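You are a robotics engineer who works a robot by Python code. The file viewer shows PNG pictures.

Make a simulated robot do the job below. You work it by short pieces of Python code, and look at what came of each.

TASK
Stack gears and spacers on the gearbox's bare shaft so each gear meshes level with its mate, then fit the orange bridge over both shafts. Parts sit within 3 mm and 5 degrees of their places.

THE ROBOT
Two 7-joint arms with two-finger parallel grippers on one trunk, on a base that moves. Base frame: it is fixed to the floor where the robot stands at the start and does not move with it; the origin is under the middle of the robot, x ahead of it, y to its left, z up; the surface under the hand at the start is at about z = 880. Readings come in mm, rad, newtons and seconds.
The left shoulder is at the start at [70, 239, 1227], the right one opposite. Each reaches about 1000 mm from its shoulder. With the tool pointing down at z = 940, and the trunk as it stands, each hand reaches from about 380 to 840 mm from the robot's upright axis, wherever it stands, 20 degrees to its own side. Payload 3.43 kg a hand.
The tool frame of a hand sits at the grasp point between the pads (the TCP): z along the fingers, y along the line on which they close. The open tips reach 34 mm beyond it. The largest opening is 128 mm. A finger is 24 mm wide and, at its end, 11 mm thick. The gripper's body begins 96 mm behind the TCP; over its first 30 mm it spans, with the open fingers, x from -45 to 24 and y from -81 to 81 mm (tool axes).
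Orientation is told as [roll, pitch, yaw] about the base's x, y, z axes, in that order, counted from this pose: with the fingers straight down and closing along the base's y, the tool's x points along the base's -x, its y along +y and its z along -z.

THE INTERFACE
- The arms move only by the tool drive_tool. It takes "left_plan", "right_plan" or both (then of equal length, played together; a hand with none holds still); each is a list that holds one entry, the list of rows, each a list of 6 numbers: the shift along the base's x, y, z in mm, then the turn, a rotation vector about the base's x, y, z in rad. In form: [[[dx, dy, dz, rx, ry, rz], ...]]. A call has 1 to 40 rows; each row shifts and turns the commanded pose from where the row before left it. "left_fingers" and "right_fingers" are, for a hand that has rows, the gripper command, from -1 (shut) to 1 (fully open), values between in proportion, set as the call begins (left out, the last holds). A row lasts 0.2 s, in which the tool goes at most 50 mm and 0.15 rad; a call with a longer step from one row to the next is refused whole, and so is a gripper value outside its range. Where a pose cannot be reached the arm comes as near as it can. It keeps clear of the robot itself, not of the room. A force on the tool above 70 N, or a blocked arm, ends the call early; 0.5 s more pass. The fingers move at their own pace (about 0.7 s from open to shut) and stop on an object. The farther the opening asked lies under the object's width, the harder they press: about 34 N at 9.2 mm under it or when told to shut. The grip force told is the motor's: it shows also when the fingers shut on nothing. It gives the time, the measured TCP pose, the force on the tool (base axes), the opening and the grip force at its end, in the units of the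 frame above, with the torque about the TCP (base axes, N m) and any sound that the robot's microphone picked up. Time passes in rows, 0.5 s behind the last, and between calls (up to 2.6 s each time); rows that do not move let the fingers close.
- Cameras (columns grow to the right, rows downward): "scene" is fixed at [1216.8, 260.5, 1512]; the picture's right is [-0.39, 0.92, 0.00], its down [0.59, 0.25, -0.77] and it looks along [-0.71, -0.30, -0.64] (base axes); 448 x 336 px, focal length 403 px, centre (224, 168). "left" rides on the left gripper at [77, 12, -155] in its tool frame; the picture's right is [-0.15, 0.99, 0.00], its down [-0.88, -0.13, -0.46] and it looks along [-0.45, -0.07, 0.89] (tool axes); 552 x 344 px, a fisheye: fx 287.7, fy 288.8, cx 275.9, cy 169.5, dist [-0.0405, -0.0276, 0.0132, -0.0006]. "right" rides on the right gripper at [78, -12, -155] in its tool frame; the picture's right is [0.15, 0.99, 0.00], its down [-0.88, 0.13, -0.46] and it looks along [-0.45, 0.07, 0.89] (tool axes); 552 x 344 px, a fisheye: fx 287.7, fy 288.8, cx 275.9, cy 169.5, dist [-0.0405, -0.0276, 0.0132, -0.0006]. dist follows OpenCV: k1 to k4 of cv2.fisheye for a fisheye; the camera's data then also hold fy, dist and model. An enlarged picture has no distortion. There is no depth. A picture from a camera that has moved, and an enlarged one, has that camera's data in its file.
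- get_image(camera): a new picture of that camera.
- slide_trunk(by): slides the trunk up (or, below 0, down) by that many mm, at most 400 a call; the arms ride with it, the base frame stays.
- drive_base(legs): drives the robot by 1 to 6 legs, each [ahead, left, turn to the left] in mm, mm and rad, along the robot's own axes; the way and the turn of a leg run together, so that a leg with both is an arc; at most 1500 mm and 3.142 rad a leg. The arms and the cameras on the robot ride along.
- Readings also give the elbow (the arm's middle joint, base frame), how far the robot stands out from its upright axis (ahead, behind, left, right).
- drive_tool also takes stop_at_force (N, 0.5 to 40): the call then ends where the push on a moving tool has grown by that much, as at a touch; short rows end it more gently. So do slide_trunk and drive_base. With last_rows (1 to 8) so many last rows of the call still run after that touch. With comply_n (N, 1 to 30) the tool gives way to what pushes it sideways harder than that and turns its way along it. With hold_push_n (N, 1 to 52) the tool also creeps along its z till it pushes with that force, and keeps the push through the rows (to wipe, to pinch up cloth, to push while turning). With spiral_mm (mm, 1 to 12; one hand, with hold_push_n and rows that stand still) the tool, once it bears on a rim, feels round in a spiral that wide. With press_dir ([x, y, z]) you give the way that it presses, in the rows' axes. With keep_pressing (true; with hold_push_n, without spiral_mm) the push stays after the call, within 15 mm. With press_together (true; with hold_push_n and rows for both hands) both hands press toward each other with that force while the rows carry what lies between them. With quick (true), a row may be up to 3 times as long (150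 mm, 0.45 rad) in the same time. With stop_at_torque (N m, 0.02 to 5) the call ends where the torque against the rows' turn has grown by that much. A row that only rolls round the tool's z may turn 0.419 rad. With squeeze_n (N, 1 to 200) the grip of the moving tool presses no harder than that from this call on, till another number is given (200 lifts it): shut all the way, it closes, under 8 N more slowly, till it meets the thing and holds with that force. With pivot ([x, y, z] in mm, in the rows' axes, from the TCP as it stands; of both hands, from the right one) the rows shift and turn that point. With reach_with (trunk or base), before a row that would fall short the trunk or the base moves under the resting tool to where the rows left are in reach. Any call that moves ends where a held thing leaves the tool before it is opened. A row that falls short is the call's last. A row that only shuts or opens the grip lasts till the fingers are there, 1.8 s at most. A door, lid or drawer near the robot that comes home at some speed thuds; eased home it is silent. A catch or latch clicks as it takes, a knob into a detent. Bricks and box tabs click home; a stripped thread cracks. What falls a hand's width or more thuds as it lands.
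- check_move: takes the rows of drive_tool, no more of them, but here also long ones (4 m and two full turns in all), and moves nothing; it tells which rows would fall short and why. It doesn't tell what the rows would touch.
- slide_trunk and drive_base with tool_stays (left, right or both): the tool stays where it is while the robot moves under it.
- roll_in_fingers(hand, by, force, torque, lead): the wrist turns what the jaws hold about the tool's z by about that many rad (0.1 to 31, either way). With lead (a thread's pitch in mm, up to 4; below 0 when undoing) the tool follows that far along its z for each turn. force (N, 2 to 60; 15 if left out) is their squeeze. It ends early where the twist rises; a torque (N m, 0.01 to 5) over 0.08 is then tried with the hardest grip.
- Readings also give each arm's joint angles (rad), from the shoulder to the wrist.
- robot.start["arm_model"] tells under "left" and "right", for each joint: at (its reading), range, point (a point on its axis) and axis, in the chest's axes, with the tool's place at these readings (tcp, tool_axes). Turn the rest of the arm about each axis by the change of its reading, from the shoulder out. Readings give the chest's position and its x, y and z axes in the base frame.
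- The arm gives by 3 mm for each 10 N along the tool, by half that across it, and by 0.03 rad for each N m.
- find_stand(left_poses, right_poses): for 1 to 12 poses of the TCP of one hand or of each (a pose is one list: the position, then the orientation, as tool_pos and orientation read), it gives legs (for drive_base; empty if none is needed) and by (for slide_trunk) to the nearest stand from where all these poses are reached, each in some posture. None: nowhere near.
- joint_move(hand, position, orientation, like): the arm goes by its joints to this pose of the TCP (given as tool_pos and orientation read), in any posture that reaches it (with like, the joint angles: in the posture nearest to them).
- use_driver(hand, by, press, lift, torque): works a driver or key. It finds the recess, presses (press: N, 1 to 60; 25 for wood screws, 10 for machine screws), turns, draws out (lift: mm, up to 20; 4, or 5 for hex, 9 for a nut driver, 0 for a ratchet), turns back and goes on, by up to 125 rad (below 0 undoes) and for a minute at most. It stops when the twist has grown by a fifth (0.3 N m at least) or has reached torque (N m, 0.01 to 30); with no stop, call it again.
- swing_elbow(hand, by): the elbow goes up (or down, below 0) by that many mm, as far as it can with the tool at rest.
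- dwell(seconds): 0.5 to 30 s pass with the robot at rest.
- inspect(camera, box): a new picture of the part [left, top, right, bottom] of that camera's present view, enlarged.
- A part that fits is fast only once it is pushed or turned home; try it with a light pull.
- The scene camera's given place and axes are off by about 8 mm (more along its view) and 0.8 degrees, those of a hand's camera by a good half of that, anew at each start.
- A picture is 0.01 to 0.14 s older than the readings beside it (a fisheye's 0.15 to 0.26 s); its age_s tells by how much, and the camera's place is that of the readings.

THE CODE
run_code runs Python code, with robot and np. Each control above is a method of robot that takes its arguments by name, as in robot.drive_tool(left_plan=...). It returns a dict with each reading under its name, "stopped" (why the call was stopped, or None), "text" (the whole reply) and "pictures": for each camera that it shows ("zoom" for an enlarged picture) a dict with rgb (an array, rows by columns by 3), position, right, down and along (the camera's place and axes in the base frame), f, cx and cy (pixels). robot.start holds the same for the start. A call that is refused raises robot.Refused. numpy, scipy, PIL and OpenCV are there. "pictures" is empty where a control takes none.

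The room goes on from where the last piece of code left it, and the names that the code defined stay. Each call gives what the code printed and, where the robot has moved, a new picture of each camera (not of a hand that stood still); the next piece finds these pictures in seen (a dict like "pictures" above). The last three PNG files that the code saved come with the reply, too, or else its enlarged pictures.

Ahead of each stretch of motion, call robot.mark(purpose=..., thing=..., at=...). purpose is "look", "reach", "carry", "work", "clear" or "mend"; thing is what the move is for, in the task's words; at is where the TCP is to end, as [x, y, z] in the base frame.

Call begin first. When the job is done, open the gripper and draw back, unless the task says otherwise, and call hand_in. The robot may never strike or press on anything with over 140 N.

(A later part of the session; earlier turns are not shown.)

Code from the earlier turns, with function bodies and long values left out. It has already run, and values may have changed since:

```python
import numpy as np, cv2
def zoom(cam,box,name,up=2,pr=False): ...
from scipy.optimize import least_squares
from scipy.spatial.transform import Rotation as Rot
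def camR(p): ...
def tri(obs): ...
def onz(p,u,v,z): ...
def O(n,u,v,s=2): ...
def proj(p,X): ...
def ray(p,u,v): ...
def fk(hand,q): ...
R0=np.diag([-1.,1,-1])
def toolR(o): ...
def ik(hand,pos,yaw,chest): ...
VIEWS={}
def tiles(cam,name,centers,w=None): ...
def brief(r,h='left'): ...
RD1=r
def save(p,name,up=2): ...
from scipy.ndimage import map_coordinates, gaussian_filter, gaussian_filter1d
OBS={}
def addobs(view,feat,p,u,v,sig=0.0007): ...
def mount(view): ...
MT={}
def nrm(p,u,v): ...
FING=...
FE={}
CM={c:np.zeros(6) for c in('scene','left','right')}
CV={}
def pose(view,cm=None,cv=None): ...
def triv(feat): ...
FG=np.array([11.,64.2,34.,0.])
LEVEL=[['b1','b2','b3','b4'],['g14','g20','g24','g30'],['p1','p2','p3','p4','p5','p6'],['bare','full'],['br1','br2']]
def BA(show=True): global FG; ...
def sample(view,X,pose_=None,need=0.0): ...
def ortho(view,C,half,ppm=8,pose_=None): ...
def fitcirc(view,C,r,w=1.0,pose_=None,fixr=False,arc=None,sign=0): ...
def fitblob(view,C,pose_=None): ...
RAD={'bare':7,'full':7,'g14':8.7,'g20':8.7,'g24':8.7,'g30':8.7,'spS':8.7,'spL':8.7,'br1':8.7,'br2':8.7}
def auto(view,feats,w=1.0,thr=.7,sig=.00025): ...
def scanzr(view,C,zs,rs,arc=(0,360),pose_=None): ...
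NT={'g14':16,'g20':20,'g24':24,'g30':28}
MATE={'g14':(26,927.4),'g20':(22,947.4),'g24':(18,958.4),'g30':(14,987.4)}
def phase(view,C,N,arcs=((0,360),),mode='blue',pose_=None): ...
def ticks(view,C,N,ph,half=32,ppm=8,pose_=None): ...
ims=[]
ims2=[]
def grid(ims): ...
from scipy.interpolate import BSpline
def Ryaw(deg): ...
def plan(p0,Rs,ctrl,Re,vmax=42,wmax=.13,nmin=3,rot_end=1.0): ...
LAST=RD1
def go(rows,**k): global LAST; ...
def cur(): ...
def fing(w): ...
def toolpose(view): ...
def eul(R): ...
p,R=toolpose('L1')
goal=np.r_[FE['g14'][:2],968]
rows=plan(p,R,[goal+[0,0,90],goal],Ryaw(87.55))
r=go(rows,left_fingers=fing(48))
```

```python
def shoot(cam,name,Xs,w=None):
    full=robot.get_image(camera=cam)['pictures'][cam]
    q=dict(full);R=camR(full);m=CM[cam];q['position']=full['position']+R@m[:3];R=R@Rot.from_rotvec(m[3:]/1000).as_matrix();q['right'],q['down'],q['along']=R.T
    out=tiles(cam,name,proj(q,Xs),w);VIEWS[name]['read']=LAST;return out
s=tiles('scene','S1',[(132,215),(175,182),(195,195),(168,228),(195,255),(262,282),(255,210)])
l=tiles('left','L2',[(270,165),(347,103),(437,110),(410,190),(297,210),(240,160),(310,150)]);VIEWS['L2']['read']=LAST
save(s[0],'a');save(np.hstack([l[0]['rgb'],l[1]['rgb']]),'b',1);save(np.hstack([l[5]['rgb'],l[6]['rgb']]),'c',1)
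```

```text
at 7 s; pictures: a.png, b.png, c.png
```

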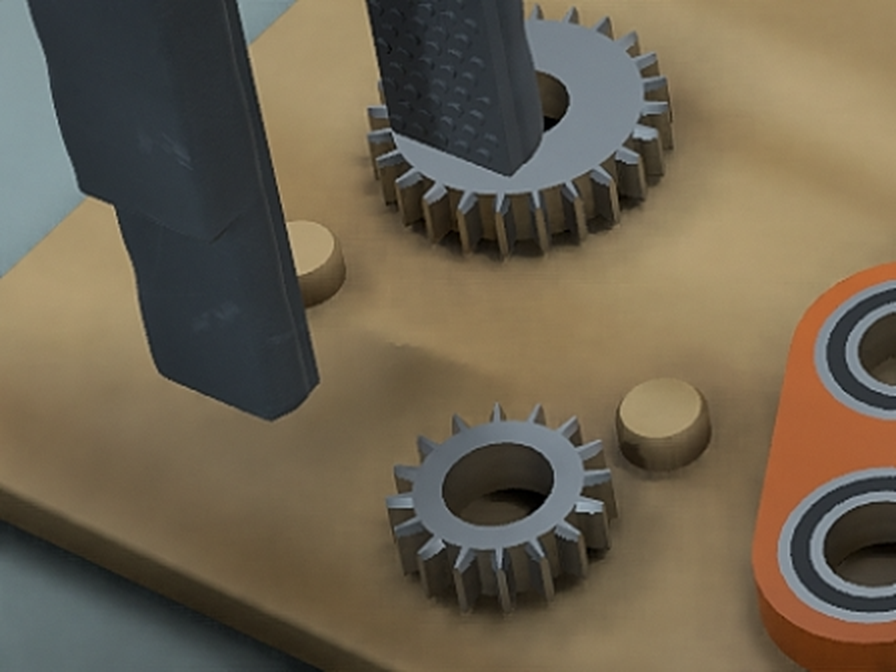

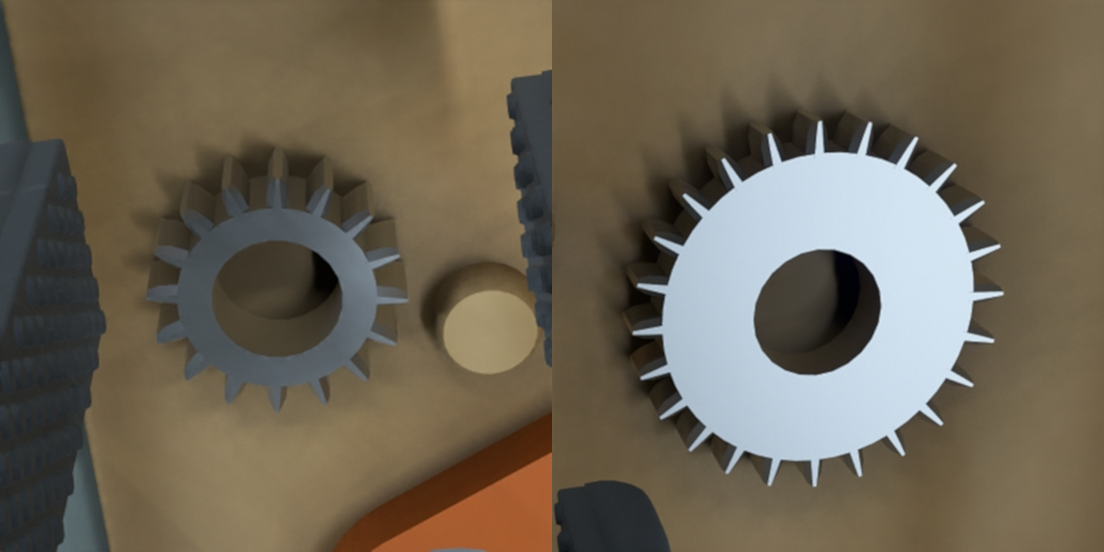

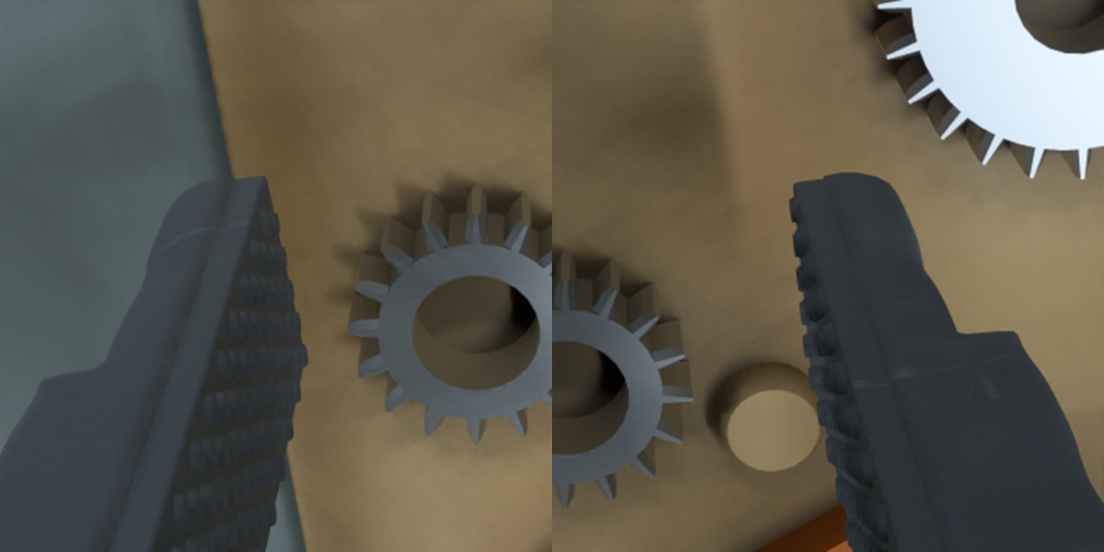

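```python
def pix2z(view,p,u,v,z):
    o,R=pose(view);d=R@[*nrm(p,u,v),1];return o+d*(z-o[2])/d[2]
FE['g14b']=pix2z('L2',l[0],277,298,903.5);RAD['g14b']=8.7;LEVEL[1].append('g14b');print(FE['g14b'],pix2z('S1',s[0],249,242,903.5))
PEG=['p1','p2','p3','p4','p5','p6']
for f in PEG: RAD[f]=6.4
ALL=[f for f in RAD if f!='g14']+['b1','b2','b3','b4']
auto('S1',ALL,w=1.3,thr=.85);auto('L2',['g14b','g24','g30','spS','br1','br2']+PEG,w=1.8,thr=.85)
for v in('S0','R0','L0','L1','R1'): auto(v,PEG,w=.7,thr=.8)
for k in list(OBS):
    if OBS[k][2]>=.001: OBS[k]=(*OBS[k][:2],.002)
BA()
print(phase('L2',FE['g14b'],16),phase('S1',FE['g14b'],16))
p,R=toolpose('L2');print(p,eul(R),mount('L2')[0])
```

```text
[ 799.19 -112.98  903.5 ] [ 798.37 -110.62  903.5 ]
S1 {'bare': ([-0.03, -0.04], 6.95, 0.79), 'full': ([0.09, -0.0], 6.96, 0.84), 'g20': ([-0.08, 0.15], 8.74, 1.0), 'g24': ([0.04, -0.21], 8.92, 0.48), 'g30': ([0.02, 0.03], 8.74, 0.99), 'spS': ([-0.05, -0.03], 8.75, 0.99), 'spL': ([-0.03, -0.01], 8.73, 1.0), 'br1': ([0.03, 0.02], 8.84, 1.0), 'br2': ([-0.09, -0.01], 8.83, 1.0), 'g14b': ([-0.79, 2.41], 8.74, 1.0), 'p1': ([-0.63, -0.88], 6.48, 0.71), 'p2': ([-0.8, -0.53], 6.45, 0.63), 'p3': ([-0.69, -0.34], 6.48, 1.0), 'p4': ([-0.68, -0.77], 6.44, 0.54), 'p5': ([-0.66, -0.68], 6.48, 0.9), 'p6': ([-0.72, -0.65], 6.49, 0.97), 'b1': ([0.07, 0.03], 3.99, 1.0), 'b2': ([0.09, 0.08], 3.95, 0.0), 'b3': ([0.06, -0.0], 3.95, 1.0)}
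L2 {'g14b': ([0.04, 0.26], 8.7, 1.0), 'g24': ([1.0, -1.89], 8.7, 1.0), 'g30': ([1.29, -2.2], 8.69, 1.0), 'spS': ([1.37, -1.92], 8.67, 1.0), 'br2': ([0.25, -1.33], 9.84, 0.47), 'p1': ([1.09, -1.65], 6.49, 1.0), 'p2': ([0.84, -1.38], 6.5, 1.0), 'p3': ([1.03, -1.15], 6.5, 0.73), 'p5': ([1.13, -1.58], 6.49, 0.99), 'p6': ([1.02, -1.47], 6.48, 0.8)}
S0 {'p1': ([-0.6, -0.85], 6.46, 0.81), 'p2': ([-0.81, -0.55], 6.46, 0.64), 'p3': ([-0.68, -0.34], 6.48, 1.0), 'p4': ([-0.61, -0.84], 6.5, 0.99), 'p5': ([-0.69, -0.69], 6.5, 1.0), 'p6': ([-0.72, -0.65], 6.49, 1.0)}
R0 {'p1': ([0.99, -0.07], 6.48, 1.0), 'p2': ([0.77, 0.29], 6.5, 0.98), 'p3': ([0.82, 0.38], 6.46, 0.8), 'p4': ([1.22, 0.16], 6.5, 0.98), 'p5': ([1.21, 0.35], 6.49, 1.0), 'p6': ([1.08, 0.35], 6.48, 0.93)}
L0 {'p1': ([0.85, -0.86], 6.5, 0.88), 'p2': ([-0.13, -0.21], 5.9, 0.43), 'p3': ([0.84, -0.31], 6.41, 0.57), 'p4': ([0.31, -0.14], 6.29, 0.41), 'p5': ([0.99, -0.71], 6.52, 0.67), 'p6': ([1.19, -0.63], 6.55, 1.0)}
L1 {'p1': ([0.7, -0.41], 6.49, 1.0), 'p2': ([0.45, -0.12], 6.51, 1.0), 'p3': ([0.64, 0.1], 6.51, 1.0), 'p4': ([0.9, -0.45], 6.49, 0.94), 'p5': ([0.95, -0.28], 6.52, 0.99), 'p6': ([0.93, -0.19], 6.52, 0.97)}
R1 {'p2': ([0.58, 0.81], 6.52, 1.0), 'p3': ([0.7, 1.06], 6.5, 0.67)}
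cost 64.2 dof 156 FG [11.53 63.79 33.79 -0.41]
scene [ -8.83   3.3    2.14 -10.57  -0.2  -19.37]
left [ 0.66 -6.76 -0.5  -1.04  8.24 -4.02]
right [-0.38 -0.1   6.93 11.02  6.03  0.84]
L0 [ 0.12  0.22 -0.13  0.69 -0.26  0.61] {'bare': 0.02, 'full': 0.04, 'b1': 0.02, 'b2': 0.02, 'b3': 0.05, 'b4': 0.1, 'g20': 0.06, 'spL': 0.11, 'spS': 0.04, 'br1': 0.04, 'br2': 0.11, 'p1': 0.05, 'p6': 0.07}
L1 [ 0.11 -0.5   0.02 -1.12 -0.21 -0.39] {'g24': 0.02, 'g14': 0.04, 'br1': 0.08, 'br2': 0.02, 'spL': 0.09, 'spS': 0.04, 'g30': 0.01, 'b1': 0.04, 'b3': 0.2, 'b2': 0.64, 'bare': 0.02, 'p1': 0.04, 'p2': 0.04, 'p4': 0.04, 'p5': 0.03, 'p6': 0.04, 'g20': 0.12, 'p3': 0.04}
L2 [ 0.02  0.3   0.25  0.66 -0.06  0.18] {'g14b': 0.0, 'g24': 0.01, 'g30': 0.01, 'spS': 0.01, 'p1': 0.01, 'p2': 0.01, 'p5': 0.03}
R0 [-0.23  0.35  0.16  1.34  0.34  0.17] {'spL': 0.02, 'spS': 0.02, 'g30': 0.08, 'g24': 0.03, 'g14': 0.06, 'br1': 0.07, 'br2': 0.06, 'p1': 0.04, 'p2': 0.02, 'p3': 0.08, 'p4': 0.05, 'p5': 0.11, 'p6': 0.05, 'b3': 0.16}
R1 [-0.05 -0.34 -0.29 -1.19  0.65 -0.07] {'b1': 0.07, 'b3': 0.05, 'b2': 0.56, 'bare': 0.3, 'full': 0.05, 'g20': 0.13, 'g30': 0.06, 'spS': 0.02, 'p2': 0.06}
S0 None {'bare': 0.08, 'full': 0.12, 'b1': 0.03, 'b2': 0.22, 'b3': 0.07, 'b4': 0.0, 'g20': 0.12, 'spL': 0.03, 'spS': 0.02, 'g30': 0.01, 'g24': 0.04, 'g14': 0.05, 'br1': 0.02, 'br2': 0.05, 'p1': 0.02, 'p3': 0.04, 'p4': 0.04, 'p5': 0.06, 'p6': 0.06}
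S1 None {'g20': 0.12, 'g30': 0.01, 'spS': 0.02, 'spL': 0.03, 'br1': 0.02, 'br2': 0.05, 'g14b': 0.03, 'p3': 0.04, 'p5': 0.04, 'p6': 0.06, 'b1': 0.04, 'b3': 0.06}
b1 [672.01  60.69 911.94]
b2 [679.   155.95 911.96]
b3 [721.63  57.11 911.97]
b4 [728.6  152.38 911.95]
bare [698.71  85.71 999.82]
br1 [746.04 -66.11 900.55]
br2 [784.78 -50.07 900.57]
full [701.66 127.41 999.84]
g14 [ 791.71 -138.38  901.55]
g14b [ 799.48 -110.82  901.54]
g20 [817.55 162.6  901.5 ]
g24 [ 725.38 -154.94  901.55]
g30 [666.76 -52.75 901.55]
p1 [ 647.79 -159.02  897.49]
p2 [652.86 -89.5  897.53]
p3 [658.27 -15.06 897.5 ]
p4 [ 766.58 -172.74  897.52]
p5 [772.07 -98.29 897.51]
p6 [777.5  -23.74 897.53]
spL [809.03  13.25 908.55]
spS [ 627.39 -130.13  899.5 ]
(10.73, 0.58) (11.16, 0.53)
[ 790.82 -139.34  969.62] [ 0.04  0.02 87.33] [  78.13   10.63 -155.97]
at 7 s; pictures: none, as the robot has not moved
```

```python
FING+= [('left',nrm(l[5],265.5,176),(1,-24.1/64.1)),('left',nrm(l[6],793-552,181.5),(1,24.1/64.1))]
for k in [('L1','b2'),('R1','b2'),('R1','bare')]: OBS.pop(k)
BA(False);print(FG,CM['left'],FE['g14b'],FE['bare'])
p,R=toolpose('L2');print(p,eul(R))
def pj(view,pic,X,pose_=None):
    o,Rc=pose_ or pose(view);c=(np.atleast_2d(X)-o)@Rc;return c[:,:2]/c[:,2:]*pic['f']+[pic['cx'],pic['cy']]
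def drawf(view,pic,p,R,w,up=2):
    im=cv2.resize(pic['rgb'],None,fx=up,fy=up,interpolation=cv2.INTER_CUBIC)
    for sg in(1,-1):
        X=np.array([[12,sg*w/2,34],[-12,sg*w/2,34],[-12,sg*(w/2+11),34],[12,sg*(w/2+11),34]])@R.T+p
        cv2.polylines(im,[(pj(view,pic,X)*up).round().astype(np.int32)],True,(255,0,0),1)
    return im
save(drawf('S1',s[0],p,R,48.2),'a',1);save(np.hstack([drawf('L2',l[5],p,R,48.2,1),drawf('L2',l[6],p,R,48.2,1)]),'b',1)
print(scanzr('L2',FE['g14b'],np.arange(886,898,.1),np.arange(8.3,9.15,.1),(30,150)),scanzr('L2',FE['spS'],np.arange(886,897,.1),np.arange(8.3,9.15,.1),(110,190)))
```

```text
[11.53 63.82 33.79 -0.4 ] [ 0.67 -6.79 -0.46 -1.05  8.2  -3.93] [ 799.46 -110.84  901.49] [698.7   85.71 999.79]
[ 790.8  -139.36  969.63] [ 0.04  0.02 87.33]
[[2.17, 890.5, 8.8], [0.96, 886.8, 8.8], [0.72, 895.1, 8.8]] [[2.47, 890.7, 8.6], [2.08, 888.0, 8.7], [0.63, 893.0, 8.8]]
at 7 s; pictures: a.png, b.png
```

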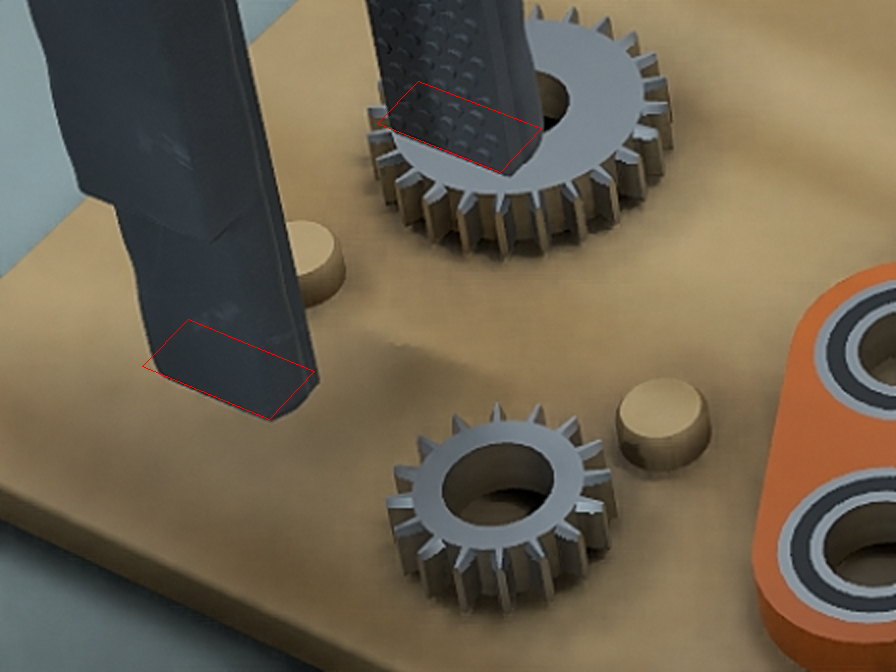

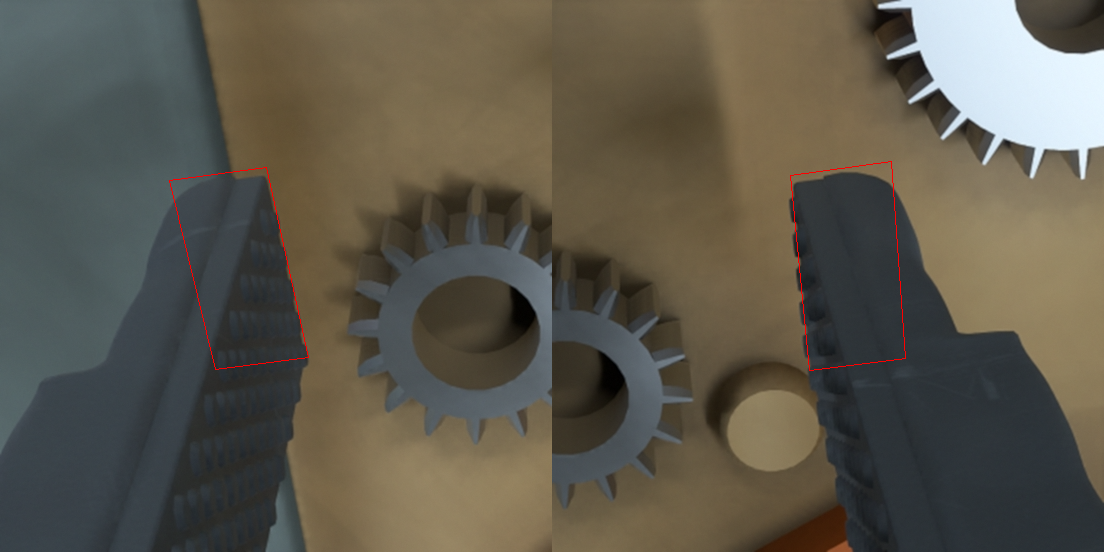

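```python
def loc(view,feats,w=1.5,thr=.85,show=False):
    auto(view,feats,w=w,thr=thr);BA(show);p,R=toolpose(view);print('tool',p,eul(R),'dv',CV.get(view));return p,R
Rg=Ryaw(112.1);G=np.r_[(FE['g14b']+3*Rg[:,0])[:2],927.]
robot.mark(purpose='reach',thing='smallest gear',at=G.round(1).tolist())
go(plan(p,R,[G+[0,0,35],G+[0,0,14]],Rg))
l=shoot('left','L3',[FE['g14b'],FE['g24'],FE['g30'],FE['spS'],FE['p4']])
p,R=loc('L3',['g14b','g24','g30','spS','p1','p2','p4'])
print('gear in tool',R.T@(FE['g14b']-p),'peg',R.T@(FE['p5']-p))
save(l[0],'a',1)
```

```text
{'stopped': None, 'time': 8.6, 'left_tool_pos': [800.4, -113.8, 941.3], 'left_orientation': [-0.002, -0.006, 1.959], 'left_force': [-0.5, 0.2, 0.2], 'left_wrist_torque': [0.03, 0.03, 0.02], 'left_width': 48.2, 'left_grip_force': 0.1}
L3 {'g14b': ([0.04, -1.85], 8.6, 1.0), 'g24': ([1.53, -1.48], 8.59, 1.0), 'g30': ([1.4, -1.28], 7.67, 0.32), 'spS': ([-1.18, 0.32], 7.16, 0.32), 'p1': ([-0.2, -0.49], 6.35, 0.35), 'p2': ([0.84, -1.06], 6.41, 0.38), 'p4': ([0.86, -0.98], 6.37, 1.0)}
tool [ 799.8  -114.07  940.38] [ -0.07  -0.3  112.3 ] dv [ 0.04  0.37  1.16  0.93  0.88 -1.27]
gear in tool [-2.79 -0.68 39.95] peg [-24.77  19.64  44.04]
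at 9 s; pictures: scene, left, a.png
```

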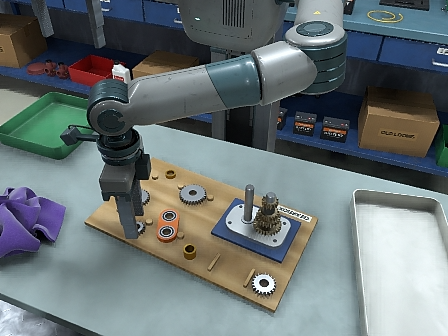

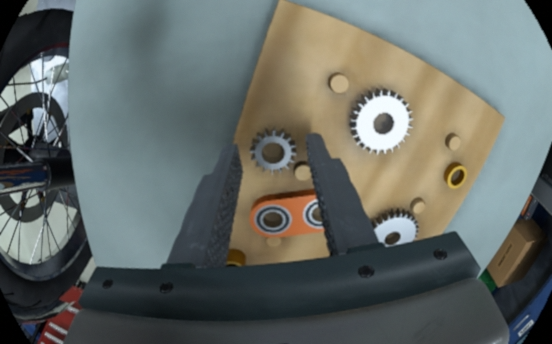

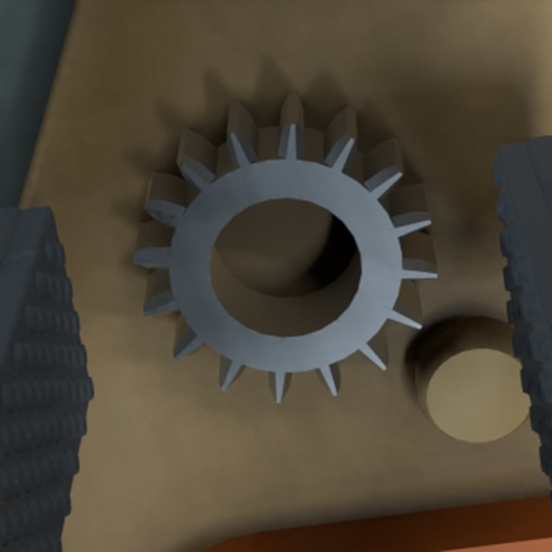

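```python
import inspect as _i
def pnp(view):
    fs=[f for (v,f) in OBS if v==view];X=np.array([FE[f] for f in fs]).reshape(-1,3);ob=np.array([OBS[(view,f)] for f in fs]).reshape(-1,3);rd=VIEWS[view]['read']
    def res(w,det=False):
        CV[view]=w;o,R=pose(view);c=(X-o)@R;e=c[:,:2]/c[:,2:]-ob[:,:2];n=e/ob[:,2:]
        if det: return dict(zip(fs,(np.linalg.norm(e,axis=1)*c[:,2]).round(2).tolist()))
        n=n/np.sqrt(np.sqrt(1+(n**2).sum(1,keepdims=True)/4));p,Rt=toolpose(view)
        return np.r_[n.ravel(),w/[.9,.9,.9,1.2,1.2,1.2],(p-rd['left_tool_pos'])/.9,Rot.from_matrix(Rt@toolR(rd['left_orientation']).T).as_rotvec()/.0015]
    s=least_squares(res,CV.get(view,np.zeros(6)),method='lm');return res(s.x,True)
def quiet(fn,*a,**k):
    import io,contextlib
    with contextlib.redirect_stdout(io.StringIO()): return fn(*a,**k)
def loc(view,feats,thr=.85):
    pnp(view)
    for w in(2.0,1.0,.6): quiet(auto,view,feats,w=w,thr=thr);d=pnp(view)
    p,R=toolpose(view);print(view,'tool',p,eul(R),'dv',CV[view],d);return p,R
for f in PEG: RAD[f]=6.5
def BA(show=True):
    global FG
    feats=sorted({f for v,f in OBS});views=sorted({v for v,f in OBS if VIEWS[v]['cam']!='scene'});allv=sorted({v for v,f in OBS})
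    x0=np.r_[np.concatenate([CM[c] for c in CM]),np.concatenate([CV.get(v,np.zeros(6)) for v in views]),np.concatenate([FE[f] for f in feats]),FG]
    fi={f:i for i,f in enumerate(feats)}
    byv={v:([fi[f] for (w,f) in OBS if w==v],np.array([OBS[(w,f)] for (w,f) in OBS if w==v])) for v in allv}
    RR={v:toolR(VIEWS[v]['read'][VIEWS[v]['cam']+'_orientation']) for v in views}
    def un(x): return {c:x[6*i:6*i+6] for i,c in enumerate(CM)},{v:x[18+6*i:24+6*i] for i,v in enumerate(views)},x[18+6*len(views):-4].reshape(-1,3),x[-4:]
    def res(x,det=False):
        cm,cv,X,fg=un(x);out=[];D={};MM={h:(MT[h][0]+MT[h][1]@cm[h][:3],MT[h][1]@Rot.from_rotvec(cm[h][3:]/1000).as_matrix()) for h in MT}
        for v in allv:
            o,R=pose(v,cm,cv);idx,ob=byv[v];c=(X[idx]-o)@R;e=(c[:,:2]/c[:,2:]-ob[:,:2]);n=e/ob[:,2:]
            n=n/np.sqrt(np.sqrt(1+(n**2).sum(1,keepdims=True)/4));out.append(n.ravel())
            if det: D[v]={feats[i]:round(float(np.linalg.norm(e[j])*c[j,2]),2) for j,i in enumerate(idx)}
            if v in cv:
                h=VIEWS[v]['cam'];Rt=R@MM[h][1].T;out+=[(o-Rt@MM[h][0]-VIEWS[v]['read'][h+'_tool_pos'])/.8,Rot.from_matrix(Rt@RR[v].T).as_rotvec()/.0015,cv[v]/[.8,.8,.8,1.2,1.2,1.2]]
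        if det: return D
        for c in cm: out.append(cm[c]/(np.array([5,5,8,9,9,9.]) if c=='scene' else np.array([4,4,5,6,6,6.])))
        for h,(a_,b_),s in FING:
            c=(np.array([s[0]*fg[0]+fg[3],s[1]*64.1+np.sign(s[1])*(fg[1]-64.1),fg[2]])-MM[h][0])@MM[h][1];out.append((c[:2]/c[2]-[a_,b_])/0.0012)
        out.append((fg-[11.5,64.2,34,0])/[1,.5,.5,.8])
        for g in LEVEL:
            z=np.array([X[fi[f],2] for f in g if f in fi]);out.append((z-z.mean())/0.05)
        return np.concatenate(out)
    s=least_squares(res,x0,method='lm');cm,cv,X,FG=un(s.x);CM.update(cm);CV.update(cv)
    for f in feats: FE[f]=X[fi[f]]
    print('cost',round(2*s.cost,1),'dof',len(s.fun)-len(x0),'FG',FG,'left',CM['left'],'bare',FE['bare'],'g30',FE['g30'])
    if show:
        for v,d in res(s.x,True).items(): print(v,CV.get(v),{k:e for k,e in d.items() if e>.12})
BA()
shoot('left','L3',[FE['br2'],FE['p1'],FE['p2']])
p,R=loc('L3',['g14b','g24','br2','spS','p1','p2','p4']);BA();p,R=toolpose('L3');print(p,eul(R))
print('gear in tool',R.T@(FE['g14b']-p),'peg',R.T@(FE['p5']-p),phase('L3',FE['g14b'],16))
```

```text
cost 74.8 dof 196 FG [11.66 64.53 33.92 -0.84] left [ 0.71 -6.27 -2.61 -0.71  8.34 -3.67] bare [ 698.63   86.07 1001.07] g30 [666.54 -52.63 902.6 ]
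L0 [ 0.2   0.67 -0.29  0.43 -0.25  0.68] {}
L1 [ 0.29 -0.77  0.02 -0.72 -0.05  0.05] {'spL': 0.13, 'b3': 0.19}
L2 [ 0.15  0.67 -0.43  0.87 -0.35  0.51] {}
L3 [ 0.12  0.85  2.26  0.95  0.72 -2.14] {}
R0 [-0.48  0.7   0.37  0.58  0.2  -0.01] {'b3': 0.13}
R1 [-0.05 -0.88 -0.77 -0.56  0.34  0.01] {}
S0 None {'b2': 0.27}
S1 None {}
L3 tool [ 800.05 -113.62  941.58] [ -0.09  -0.28 112.17] dv [ 0.02  0.79  2.38  0.79  0.32 -3.53] {'g14b': 0.04, 'g24': 0.05, 'p4': 0.01, 'br2': 0.2, 'spS': 0.02, 'p1': 0.04, 'p2': 0.06}
cost 80.3 dof 204 FG [11.66 64.53 33.92 -0.85] left [ 0.81 -6.14 -2.62 -0.11  7.9  -3.66] bare [ 698.5    86.11 1000.97] g30 [666.42 -52.6  902.46]
L0 [ 0.22  0.7  -0.36  0.56 -0.31  0.85] {'br2': 0.15}
L1 [ 0.3  -0.72 -0.03 -0.68 -0.09  0.36] {'spL': 0.13, 'b3': 0.19}
L2 [ 0.12  0.66 -0.41  0.93 -0.39  0.96] {}
L3 [ 0.07  0.82  2.36  0.82  0.57 -3.07] {}
R0 [-0.5   0.69  0.36  0.54  0.2   0.04] {}
R1 [-0.03 -0.94 -0.75 -0.57  0.35  0.02] {}
S0 None {'b2': 0.29}
S1 None {}
[ 800.03 -113.6   941.56] [ -0.08  -0.29 112.19]
gear in tool [-2.73 -0.48 39.12] peg [-24.66  20.23  43.23] (10.93, 0.54)
at 9 s; pictures: 078_zoom.png, 079_zoom.png, 080_zoom.png
```

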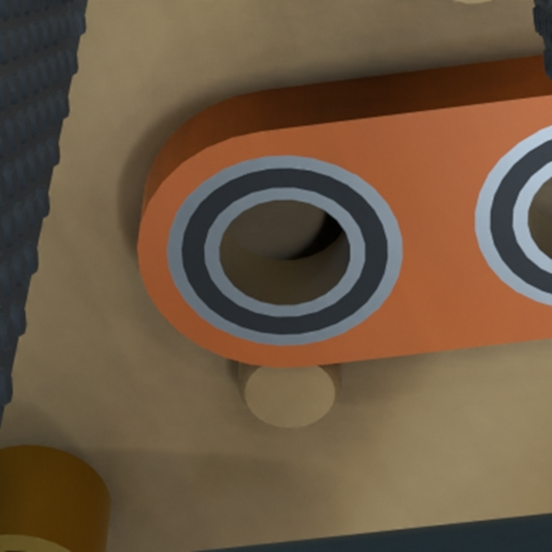

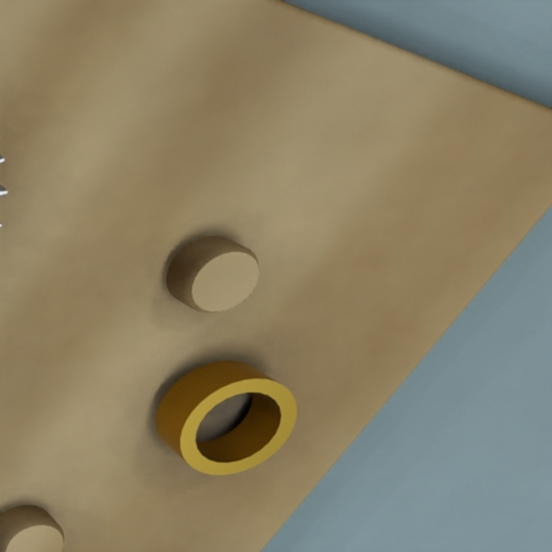

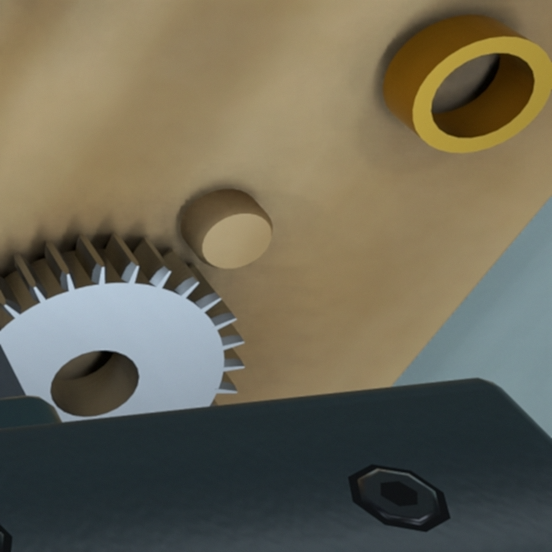

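```python
G=FE['g14b']+2.8*Rg[:,0]+[0,0,25.5]
go(plan(p,R,[G],Rg))
go(np.zeros((1,6)),left_fingers=-1,squeeze_n=22)
l=shoot('left','L4',[FE['g14b'],FE['g24'],FE['br2'],FE['spS'],FE['p4'],FE['p2']])
p,R=loc('L4',['g24','br2','spS','p1','p2','p4'])
q=fitcirc('L4',FE['g14b'],8.72,1.5);print(q,'in tool',R.T@(q[0]-p),phase('L4',q[0],16,[(-130,-5),(55,175)]))
save(l[0],'a',1)
```

```text
{'stopped': None, 'time': 9.6, 'left_tool_pos': [799.7, -113.0, 927.7], 'left_orientation': [0.001, 0.001, 1.96], 'left_force': [0.6, 0.2, 0.6], 'left_wrist_torque': [0.0, -0.04, 0.01], 'left_width': 48.2, 'left_grip_force': 0.1}
{'stopped': None, 'time': 10.3, 'left_tool_pos': [799.7, -113.1, 927.4], 'left_orientation': [0.003, -0.001, 1.96], 'left_force': [-0.2, -0.2, 0.9], 'left_mean force': [0.05, 0.05, -0.03], 'left_wrist_torque': [0.0, -0.02, -0.03], 'left_width': 34.1, 'left_grip_force': 13.2, 'right_mean force': [-0.12, -0.04, -0.17]}
L4 tool [ 800.49 -113.2   927.79] [  0.12   0.   112.36] dv [-1.43  1.91  0.11  0.92 -0.89  1.18] {'g24': 0.07, 'br2': 0.05, 'spS': 0.04, 'p1': 0.04, 'p2': 0.04, 'p4': 0.03}
(array([ 799.58, -110.63,  902.46]), np.float64(8.760478195741552), np.float64(0.9388888888888889)) in tool [-2.72 -0.19 25.33] (11.18, 0.51)
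at 10 s; pictures: scene, left, a.png
```

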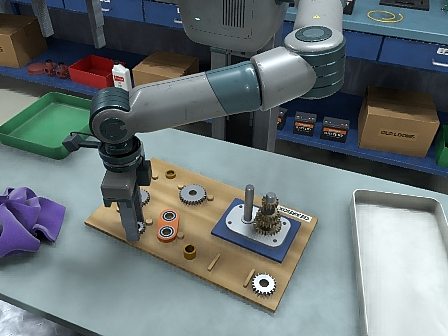

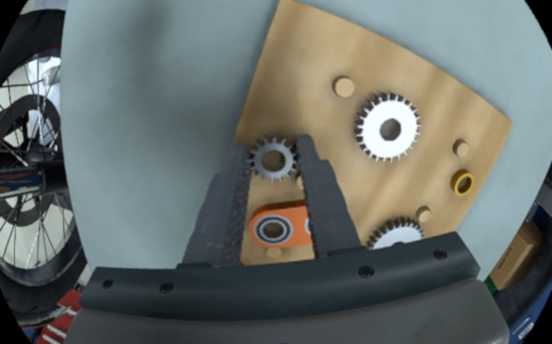

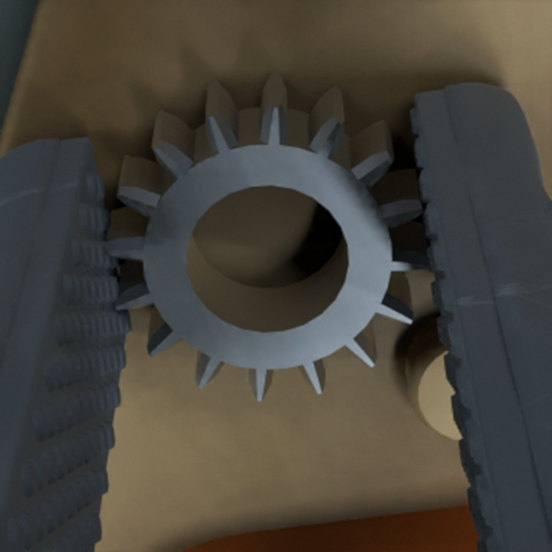

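```python
H=R.T@(q[0]-p);HC=(q[0]-pose('L4')[0])@pose('L4')[1]
AX=np.degrees(np.arctan2(*(FE['full']-FE['bare'])[1::-1]));print(AX)
Rp=Ryaw(97.1)
def tcp_for(ztop,H,Rp): return np.r_[FE['bare'][:2],ztop]-Rp@H
ZT=FE['bare'][2]
G=tcp_for(ZT+11+4,H,Rp)
rows=plan(p,R,[p+[0,0,135],G+[0,0,30],G],Rp);print(len(rows),robot.check_move(left_plan=[rows.tolist()])['text'])
robot.mark(purpose='carry',thing='smallest gear',at=tcp_for(ZT-74.3,H,Rp).round(1).tolist())
go(rows)
l=shoot('left','L5',[FE['bare']+[0,0,12],FE['b1'],FE['b3'],FE['g30'],FE['br2'],FE['spL'],FE['br1']])
p,R=loc('L5',['b1','b3','g30','br1','br2','spL','p3','p6'])
s=shoot('scene','S5',[FE['bare']+[0,10,0]])
save(l[0],'a',1.5);save(s[0],'b')
```

```text
85.98132436743987
11 every row is in reach
{'stopped': None, 'time': 13.7, 'left_tool_pos': [700.3, 84.8, 1040.2], 'left_orientation': [-0.004, 0.003, 1.69], 'left_force': [-0.1, -0.2, -0.2], 'left_wrist_torque': [0.02, 0.01, -0.01], 'left_width': 33.7, 'left_grip_force': 20.2}
L5 tool [ 698.75   83.73 1040.83] [-0.17  0.22 97.01] dv [-1.09  0.72  0.88  0.29 -0.16  0.78] {'b1': 0.05, 'b3': 0.08, 'spL': 0.03, 'p3': 0.06, 'p6': 0.07}
at 14 s; pictures: scene, left, a.png, b.png
```

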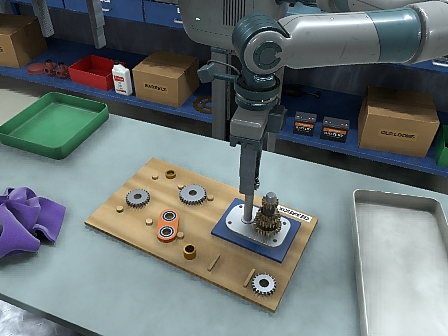

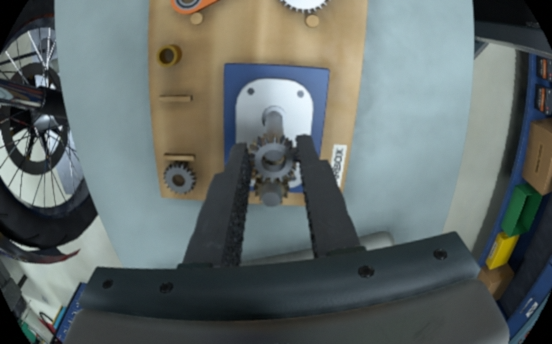

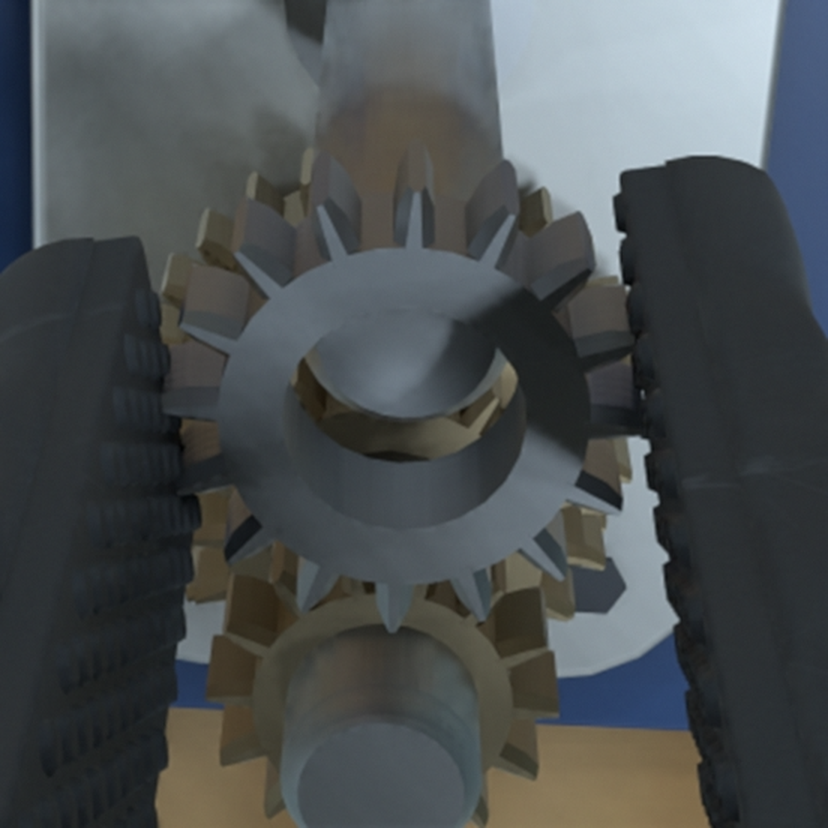

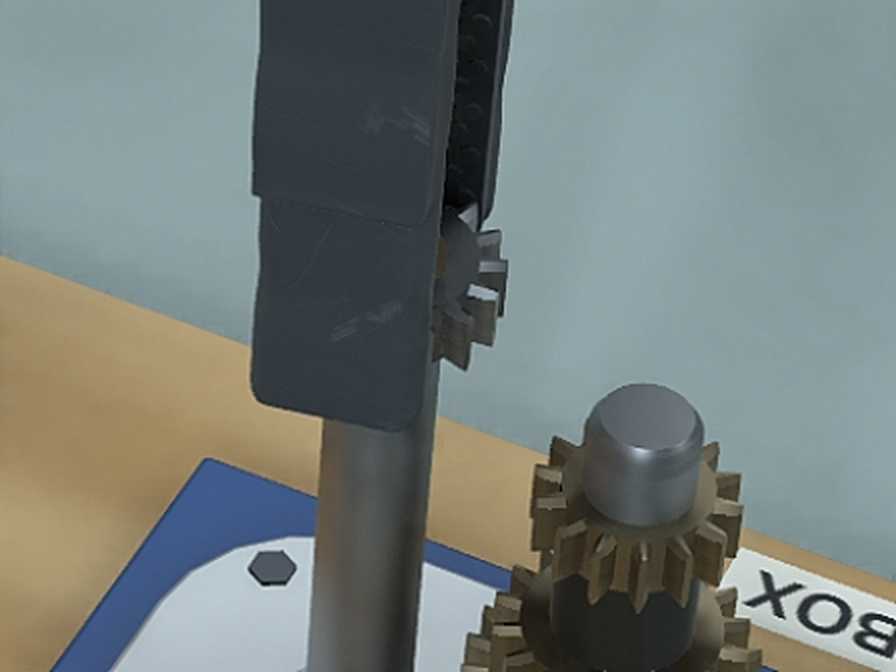

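```python
shoot('left','L5',[FE['full'],FE['g20']])
RAD['full']=RAD['bare']=6.97
STAT=['b1','b3','spL','p3','p6','g20','full']
p,R=loc('L5',STAT,thr=.7)
def circ(C,r,R=np.eye(3)):
    t=np.linspace(0,2*np.pi,48,endpoint=False);return C+np.c_[r*np.cos(t),r*np.sin(t),0*t]@R.T
def overlay(view,pic,items,up=2):
    im=cv2.resize(pic['rgb'],None,fx=up,fy=up,interpolation=cv2.INTER_CUBIC)
    for X,col in items:
        for u,v in pj(view,pic,X)*up-.5: cv2.circle(im,(int(round(u)),int(round(v))),1,col,-1)
    return im
def held(view,p,R,H,th,rout,pic,name='a'):
    C=p+R@H;q1=fitcirc(view,C,8.72,.8);q2=fitcirc(view,C,rout,.8)
    print('expected top',C,'bore',q1,'outer',q2)
    print('offset to shaft',C-FE['bare'])
    save(overlay(view,pic,[(circ(C,8.75),(255,0,0)),(circ(C,rout),(255,0,0)),(circ(C+R[:,2]*th,8.75),(255,255,0)),(circ(FE['bare'],7),(0,255,0)),(circ(FE['full'],7),(0,255,0))]),name,1)
    return C
C=held('L5',p,R,H,11,13.5,l[0]);print(phase('L5',C,16,[(-150,-30),(30,150)]),fitcirc('L5',FE['bare'],7,.8,fixr=True,arc=[(30,160)]))
```

```text
L5 tool [ 698.76   83.87 1040.79] [-0.15  0.27 97.01] dv [-1.05  1.03  0.93 -0.74  0.03  0.77] {'b1': 0.03, 'b3': 0.06, 'spL': 0.02, 'p3': 0.07, 'p6': 0.07, 'g20': 0.15, 'full': 0.07}
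expected top [ 698.7    86.49 1015.45] bore (array([ 698.51,   86.52, 1015.45]), np.float64(8.789168791920751), np.float64(0.7944444444444444)) outer (array([ 698.52,   86.53, 1015.45]), np.float64(13.45309457285314), np.float64(0.7277777777777777))
offset to shaft [ 0.2   0.37 14.48]
(-3.82, 0.45) (array([ 698.39,   86.09, 1000.97]), 7, np.float64(0.676923076923077))
at 14 s; pictures: a.png
```

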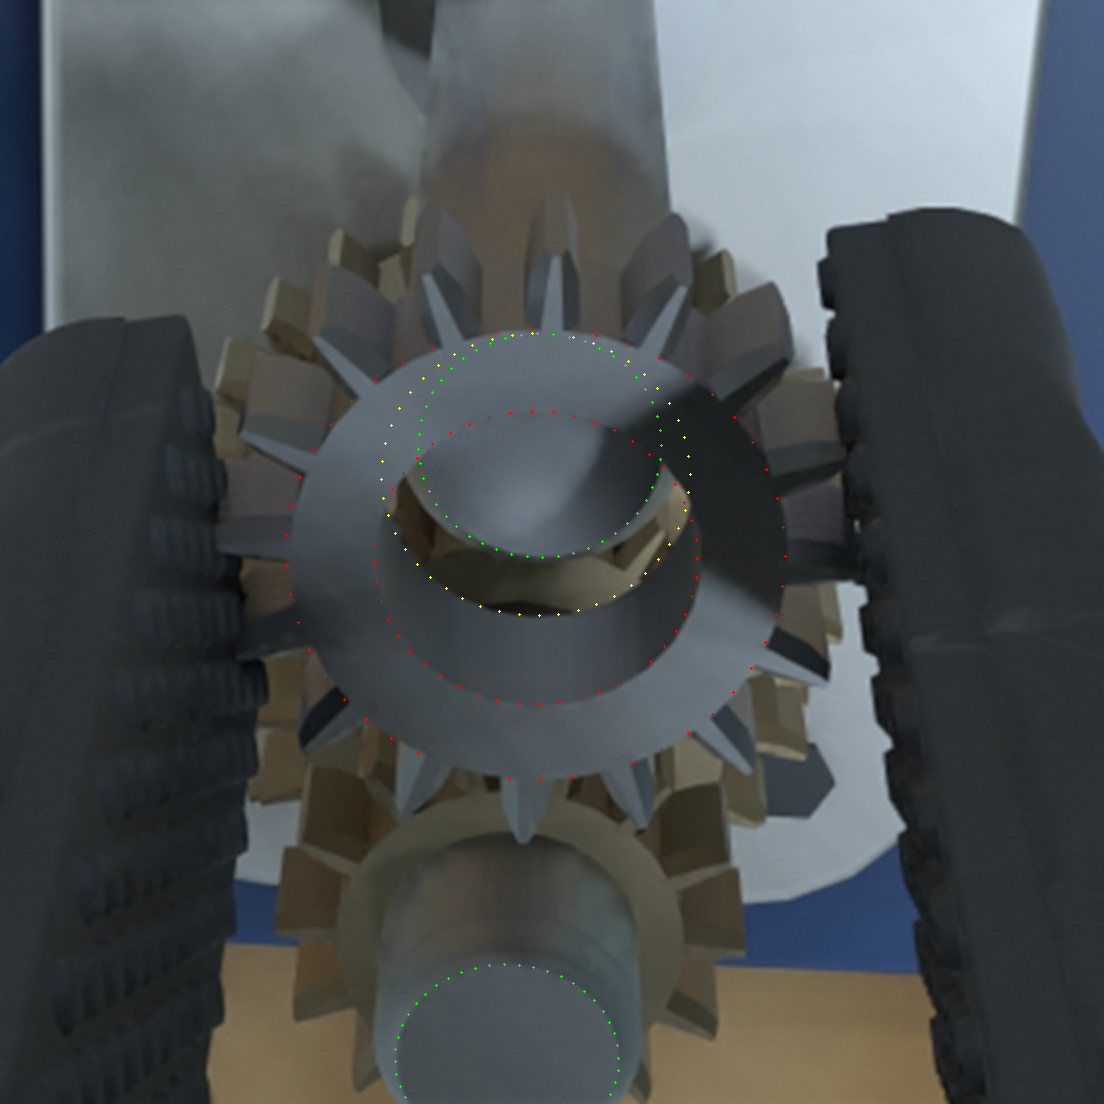

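```python
def down_rows(p,R,G,Rp,step=5.):
    d=G-p;w=Rot.from_matrix(Rp@R.T).as_rotvec();n=int(np.ceil((abs(d[2])-2.5-3)/step))
    return np.array([[d[0],d[1],-2.5,*w]]+[[0,0,(d[2]+5.5)/n,0,0,0]]*n+[[0,0,-2,0,0,0],[0,0,-1,0,0,0]])
G=tcp_for(ZT-74.25-.5,H,Rp)+[.1,0,0]
r=go(down_rows(p,R,G,Rp),stop_at_force=10);print(r['text'][:300])
C=np.r_[FE['bare'][:2],ZT-74.25]
l=shoot('left','L6',[C,FE['b1'],FE['b3'],FE['bare'],FE['spL'],FE['g20']])
p,R=loc('L6',['b1','b3','spL','g20','bare'],thr=.7);print('gear top',p+R@H-C)
s=shoot('scene','S6',[C+[0,10,10]]);rr=shoot('right','R6',[C+[0,10,10]],w=(48,48))
save(l[0],'a',1.5);save(s[0],'b');save(rr[0],'c',1.5)
```

```text
{'stopped': None, 'time': 18.0, 'left_tool_pos': [698.8, 82.9, 953.0], 'left_orientation': [0.003, -0.007, 1.693], 'left_force': [-1.9, 1.3, 0.3], 'left_wrist_torque': [0.06, 0.07, 0.07], 'left_width': 33.7, 'left_grip_force': 20.2}
time: 18.0
left_tool_pos: [698.8, 82.9, 953.0]
left_orientation: [0.003, -0.007, 1.693]
left_force: [-1.9, 1.3, 0.3]
left_wrist_torque: [0.06, 0.07, 0.07]
left_width: 33.7
left_grip_force: 20.2
left_joint angles: [1.6, 0.81, -1.71, 1.777, -1.58, 1.456, -0.483]
left_elbow: [477.5, 338.3, 1232.5]
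righ
L6 tool [699.25  82.84 953.91] [ 0.2  -0.29 97.02] dv [0.08 0.48 2.04 1.5  0.2  1.44] {'b1': 0.02, 'b3': 0.03, 'spL': 0.03, 'g20': 0.03, 'bare': 0.01}
gear top [ 0.5  -0.43  1.87]
at 18 s; pictures: scene, left, a.png, b.png, c.png
```

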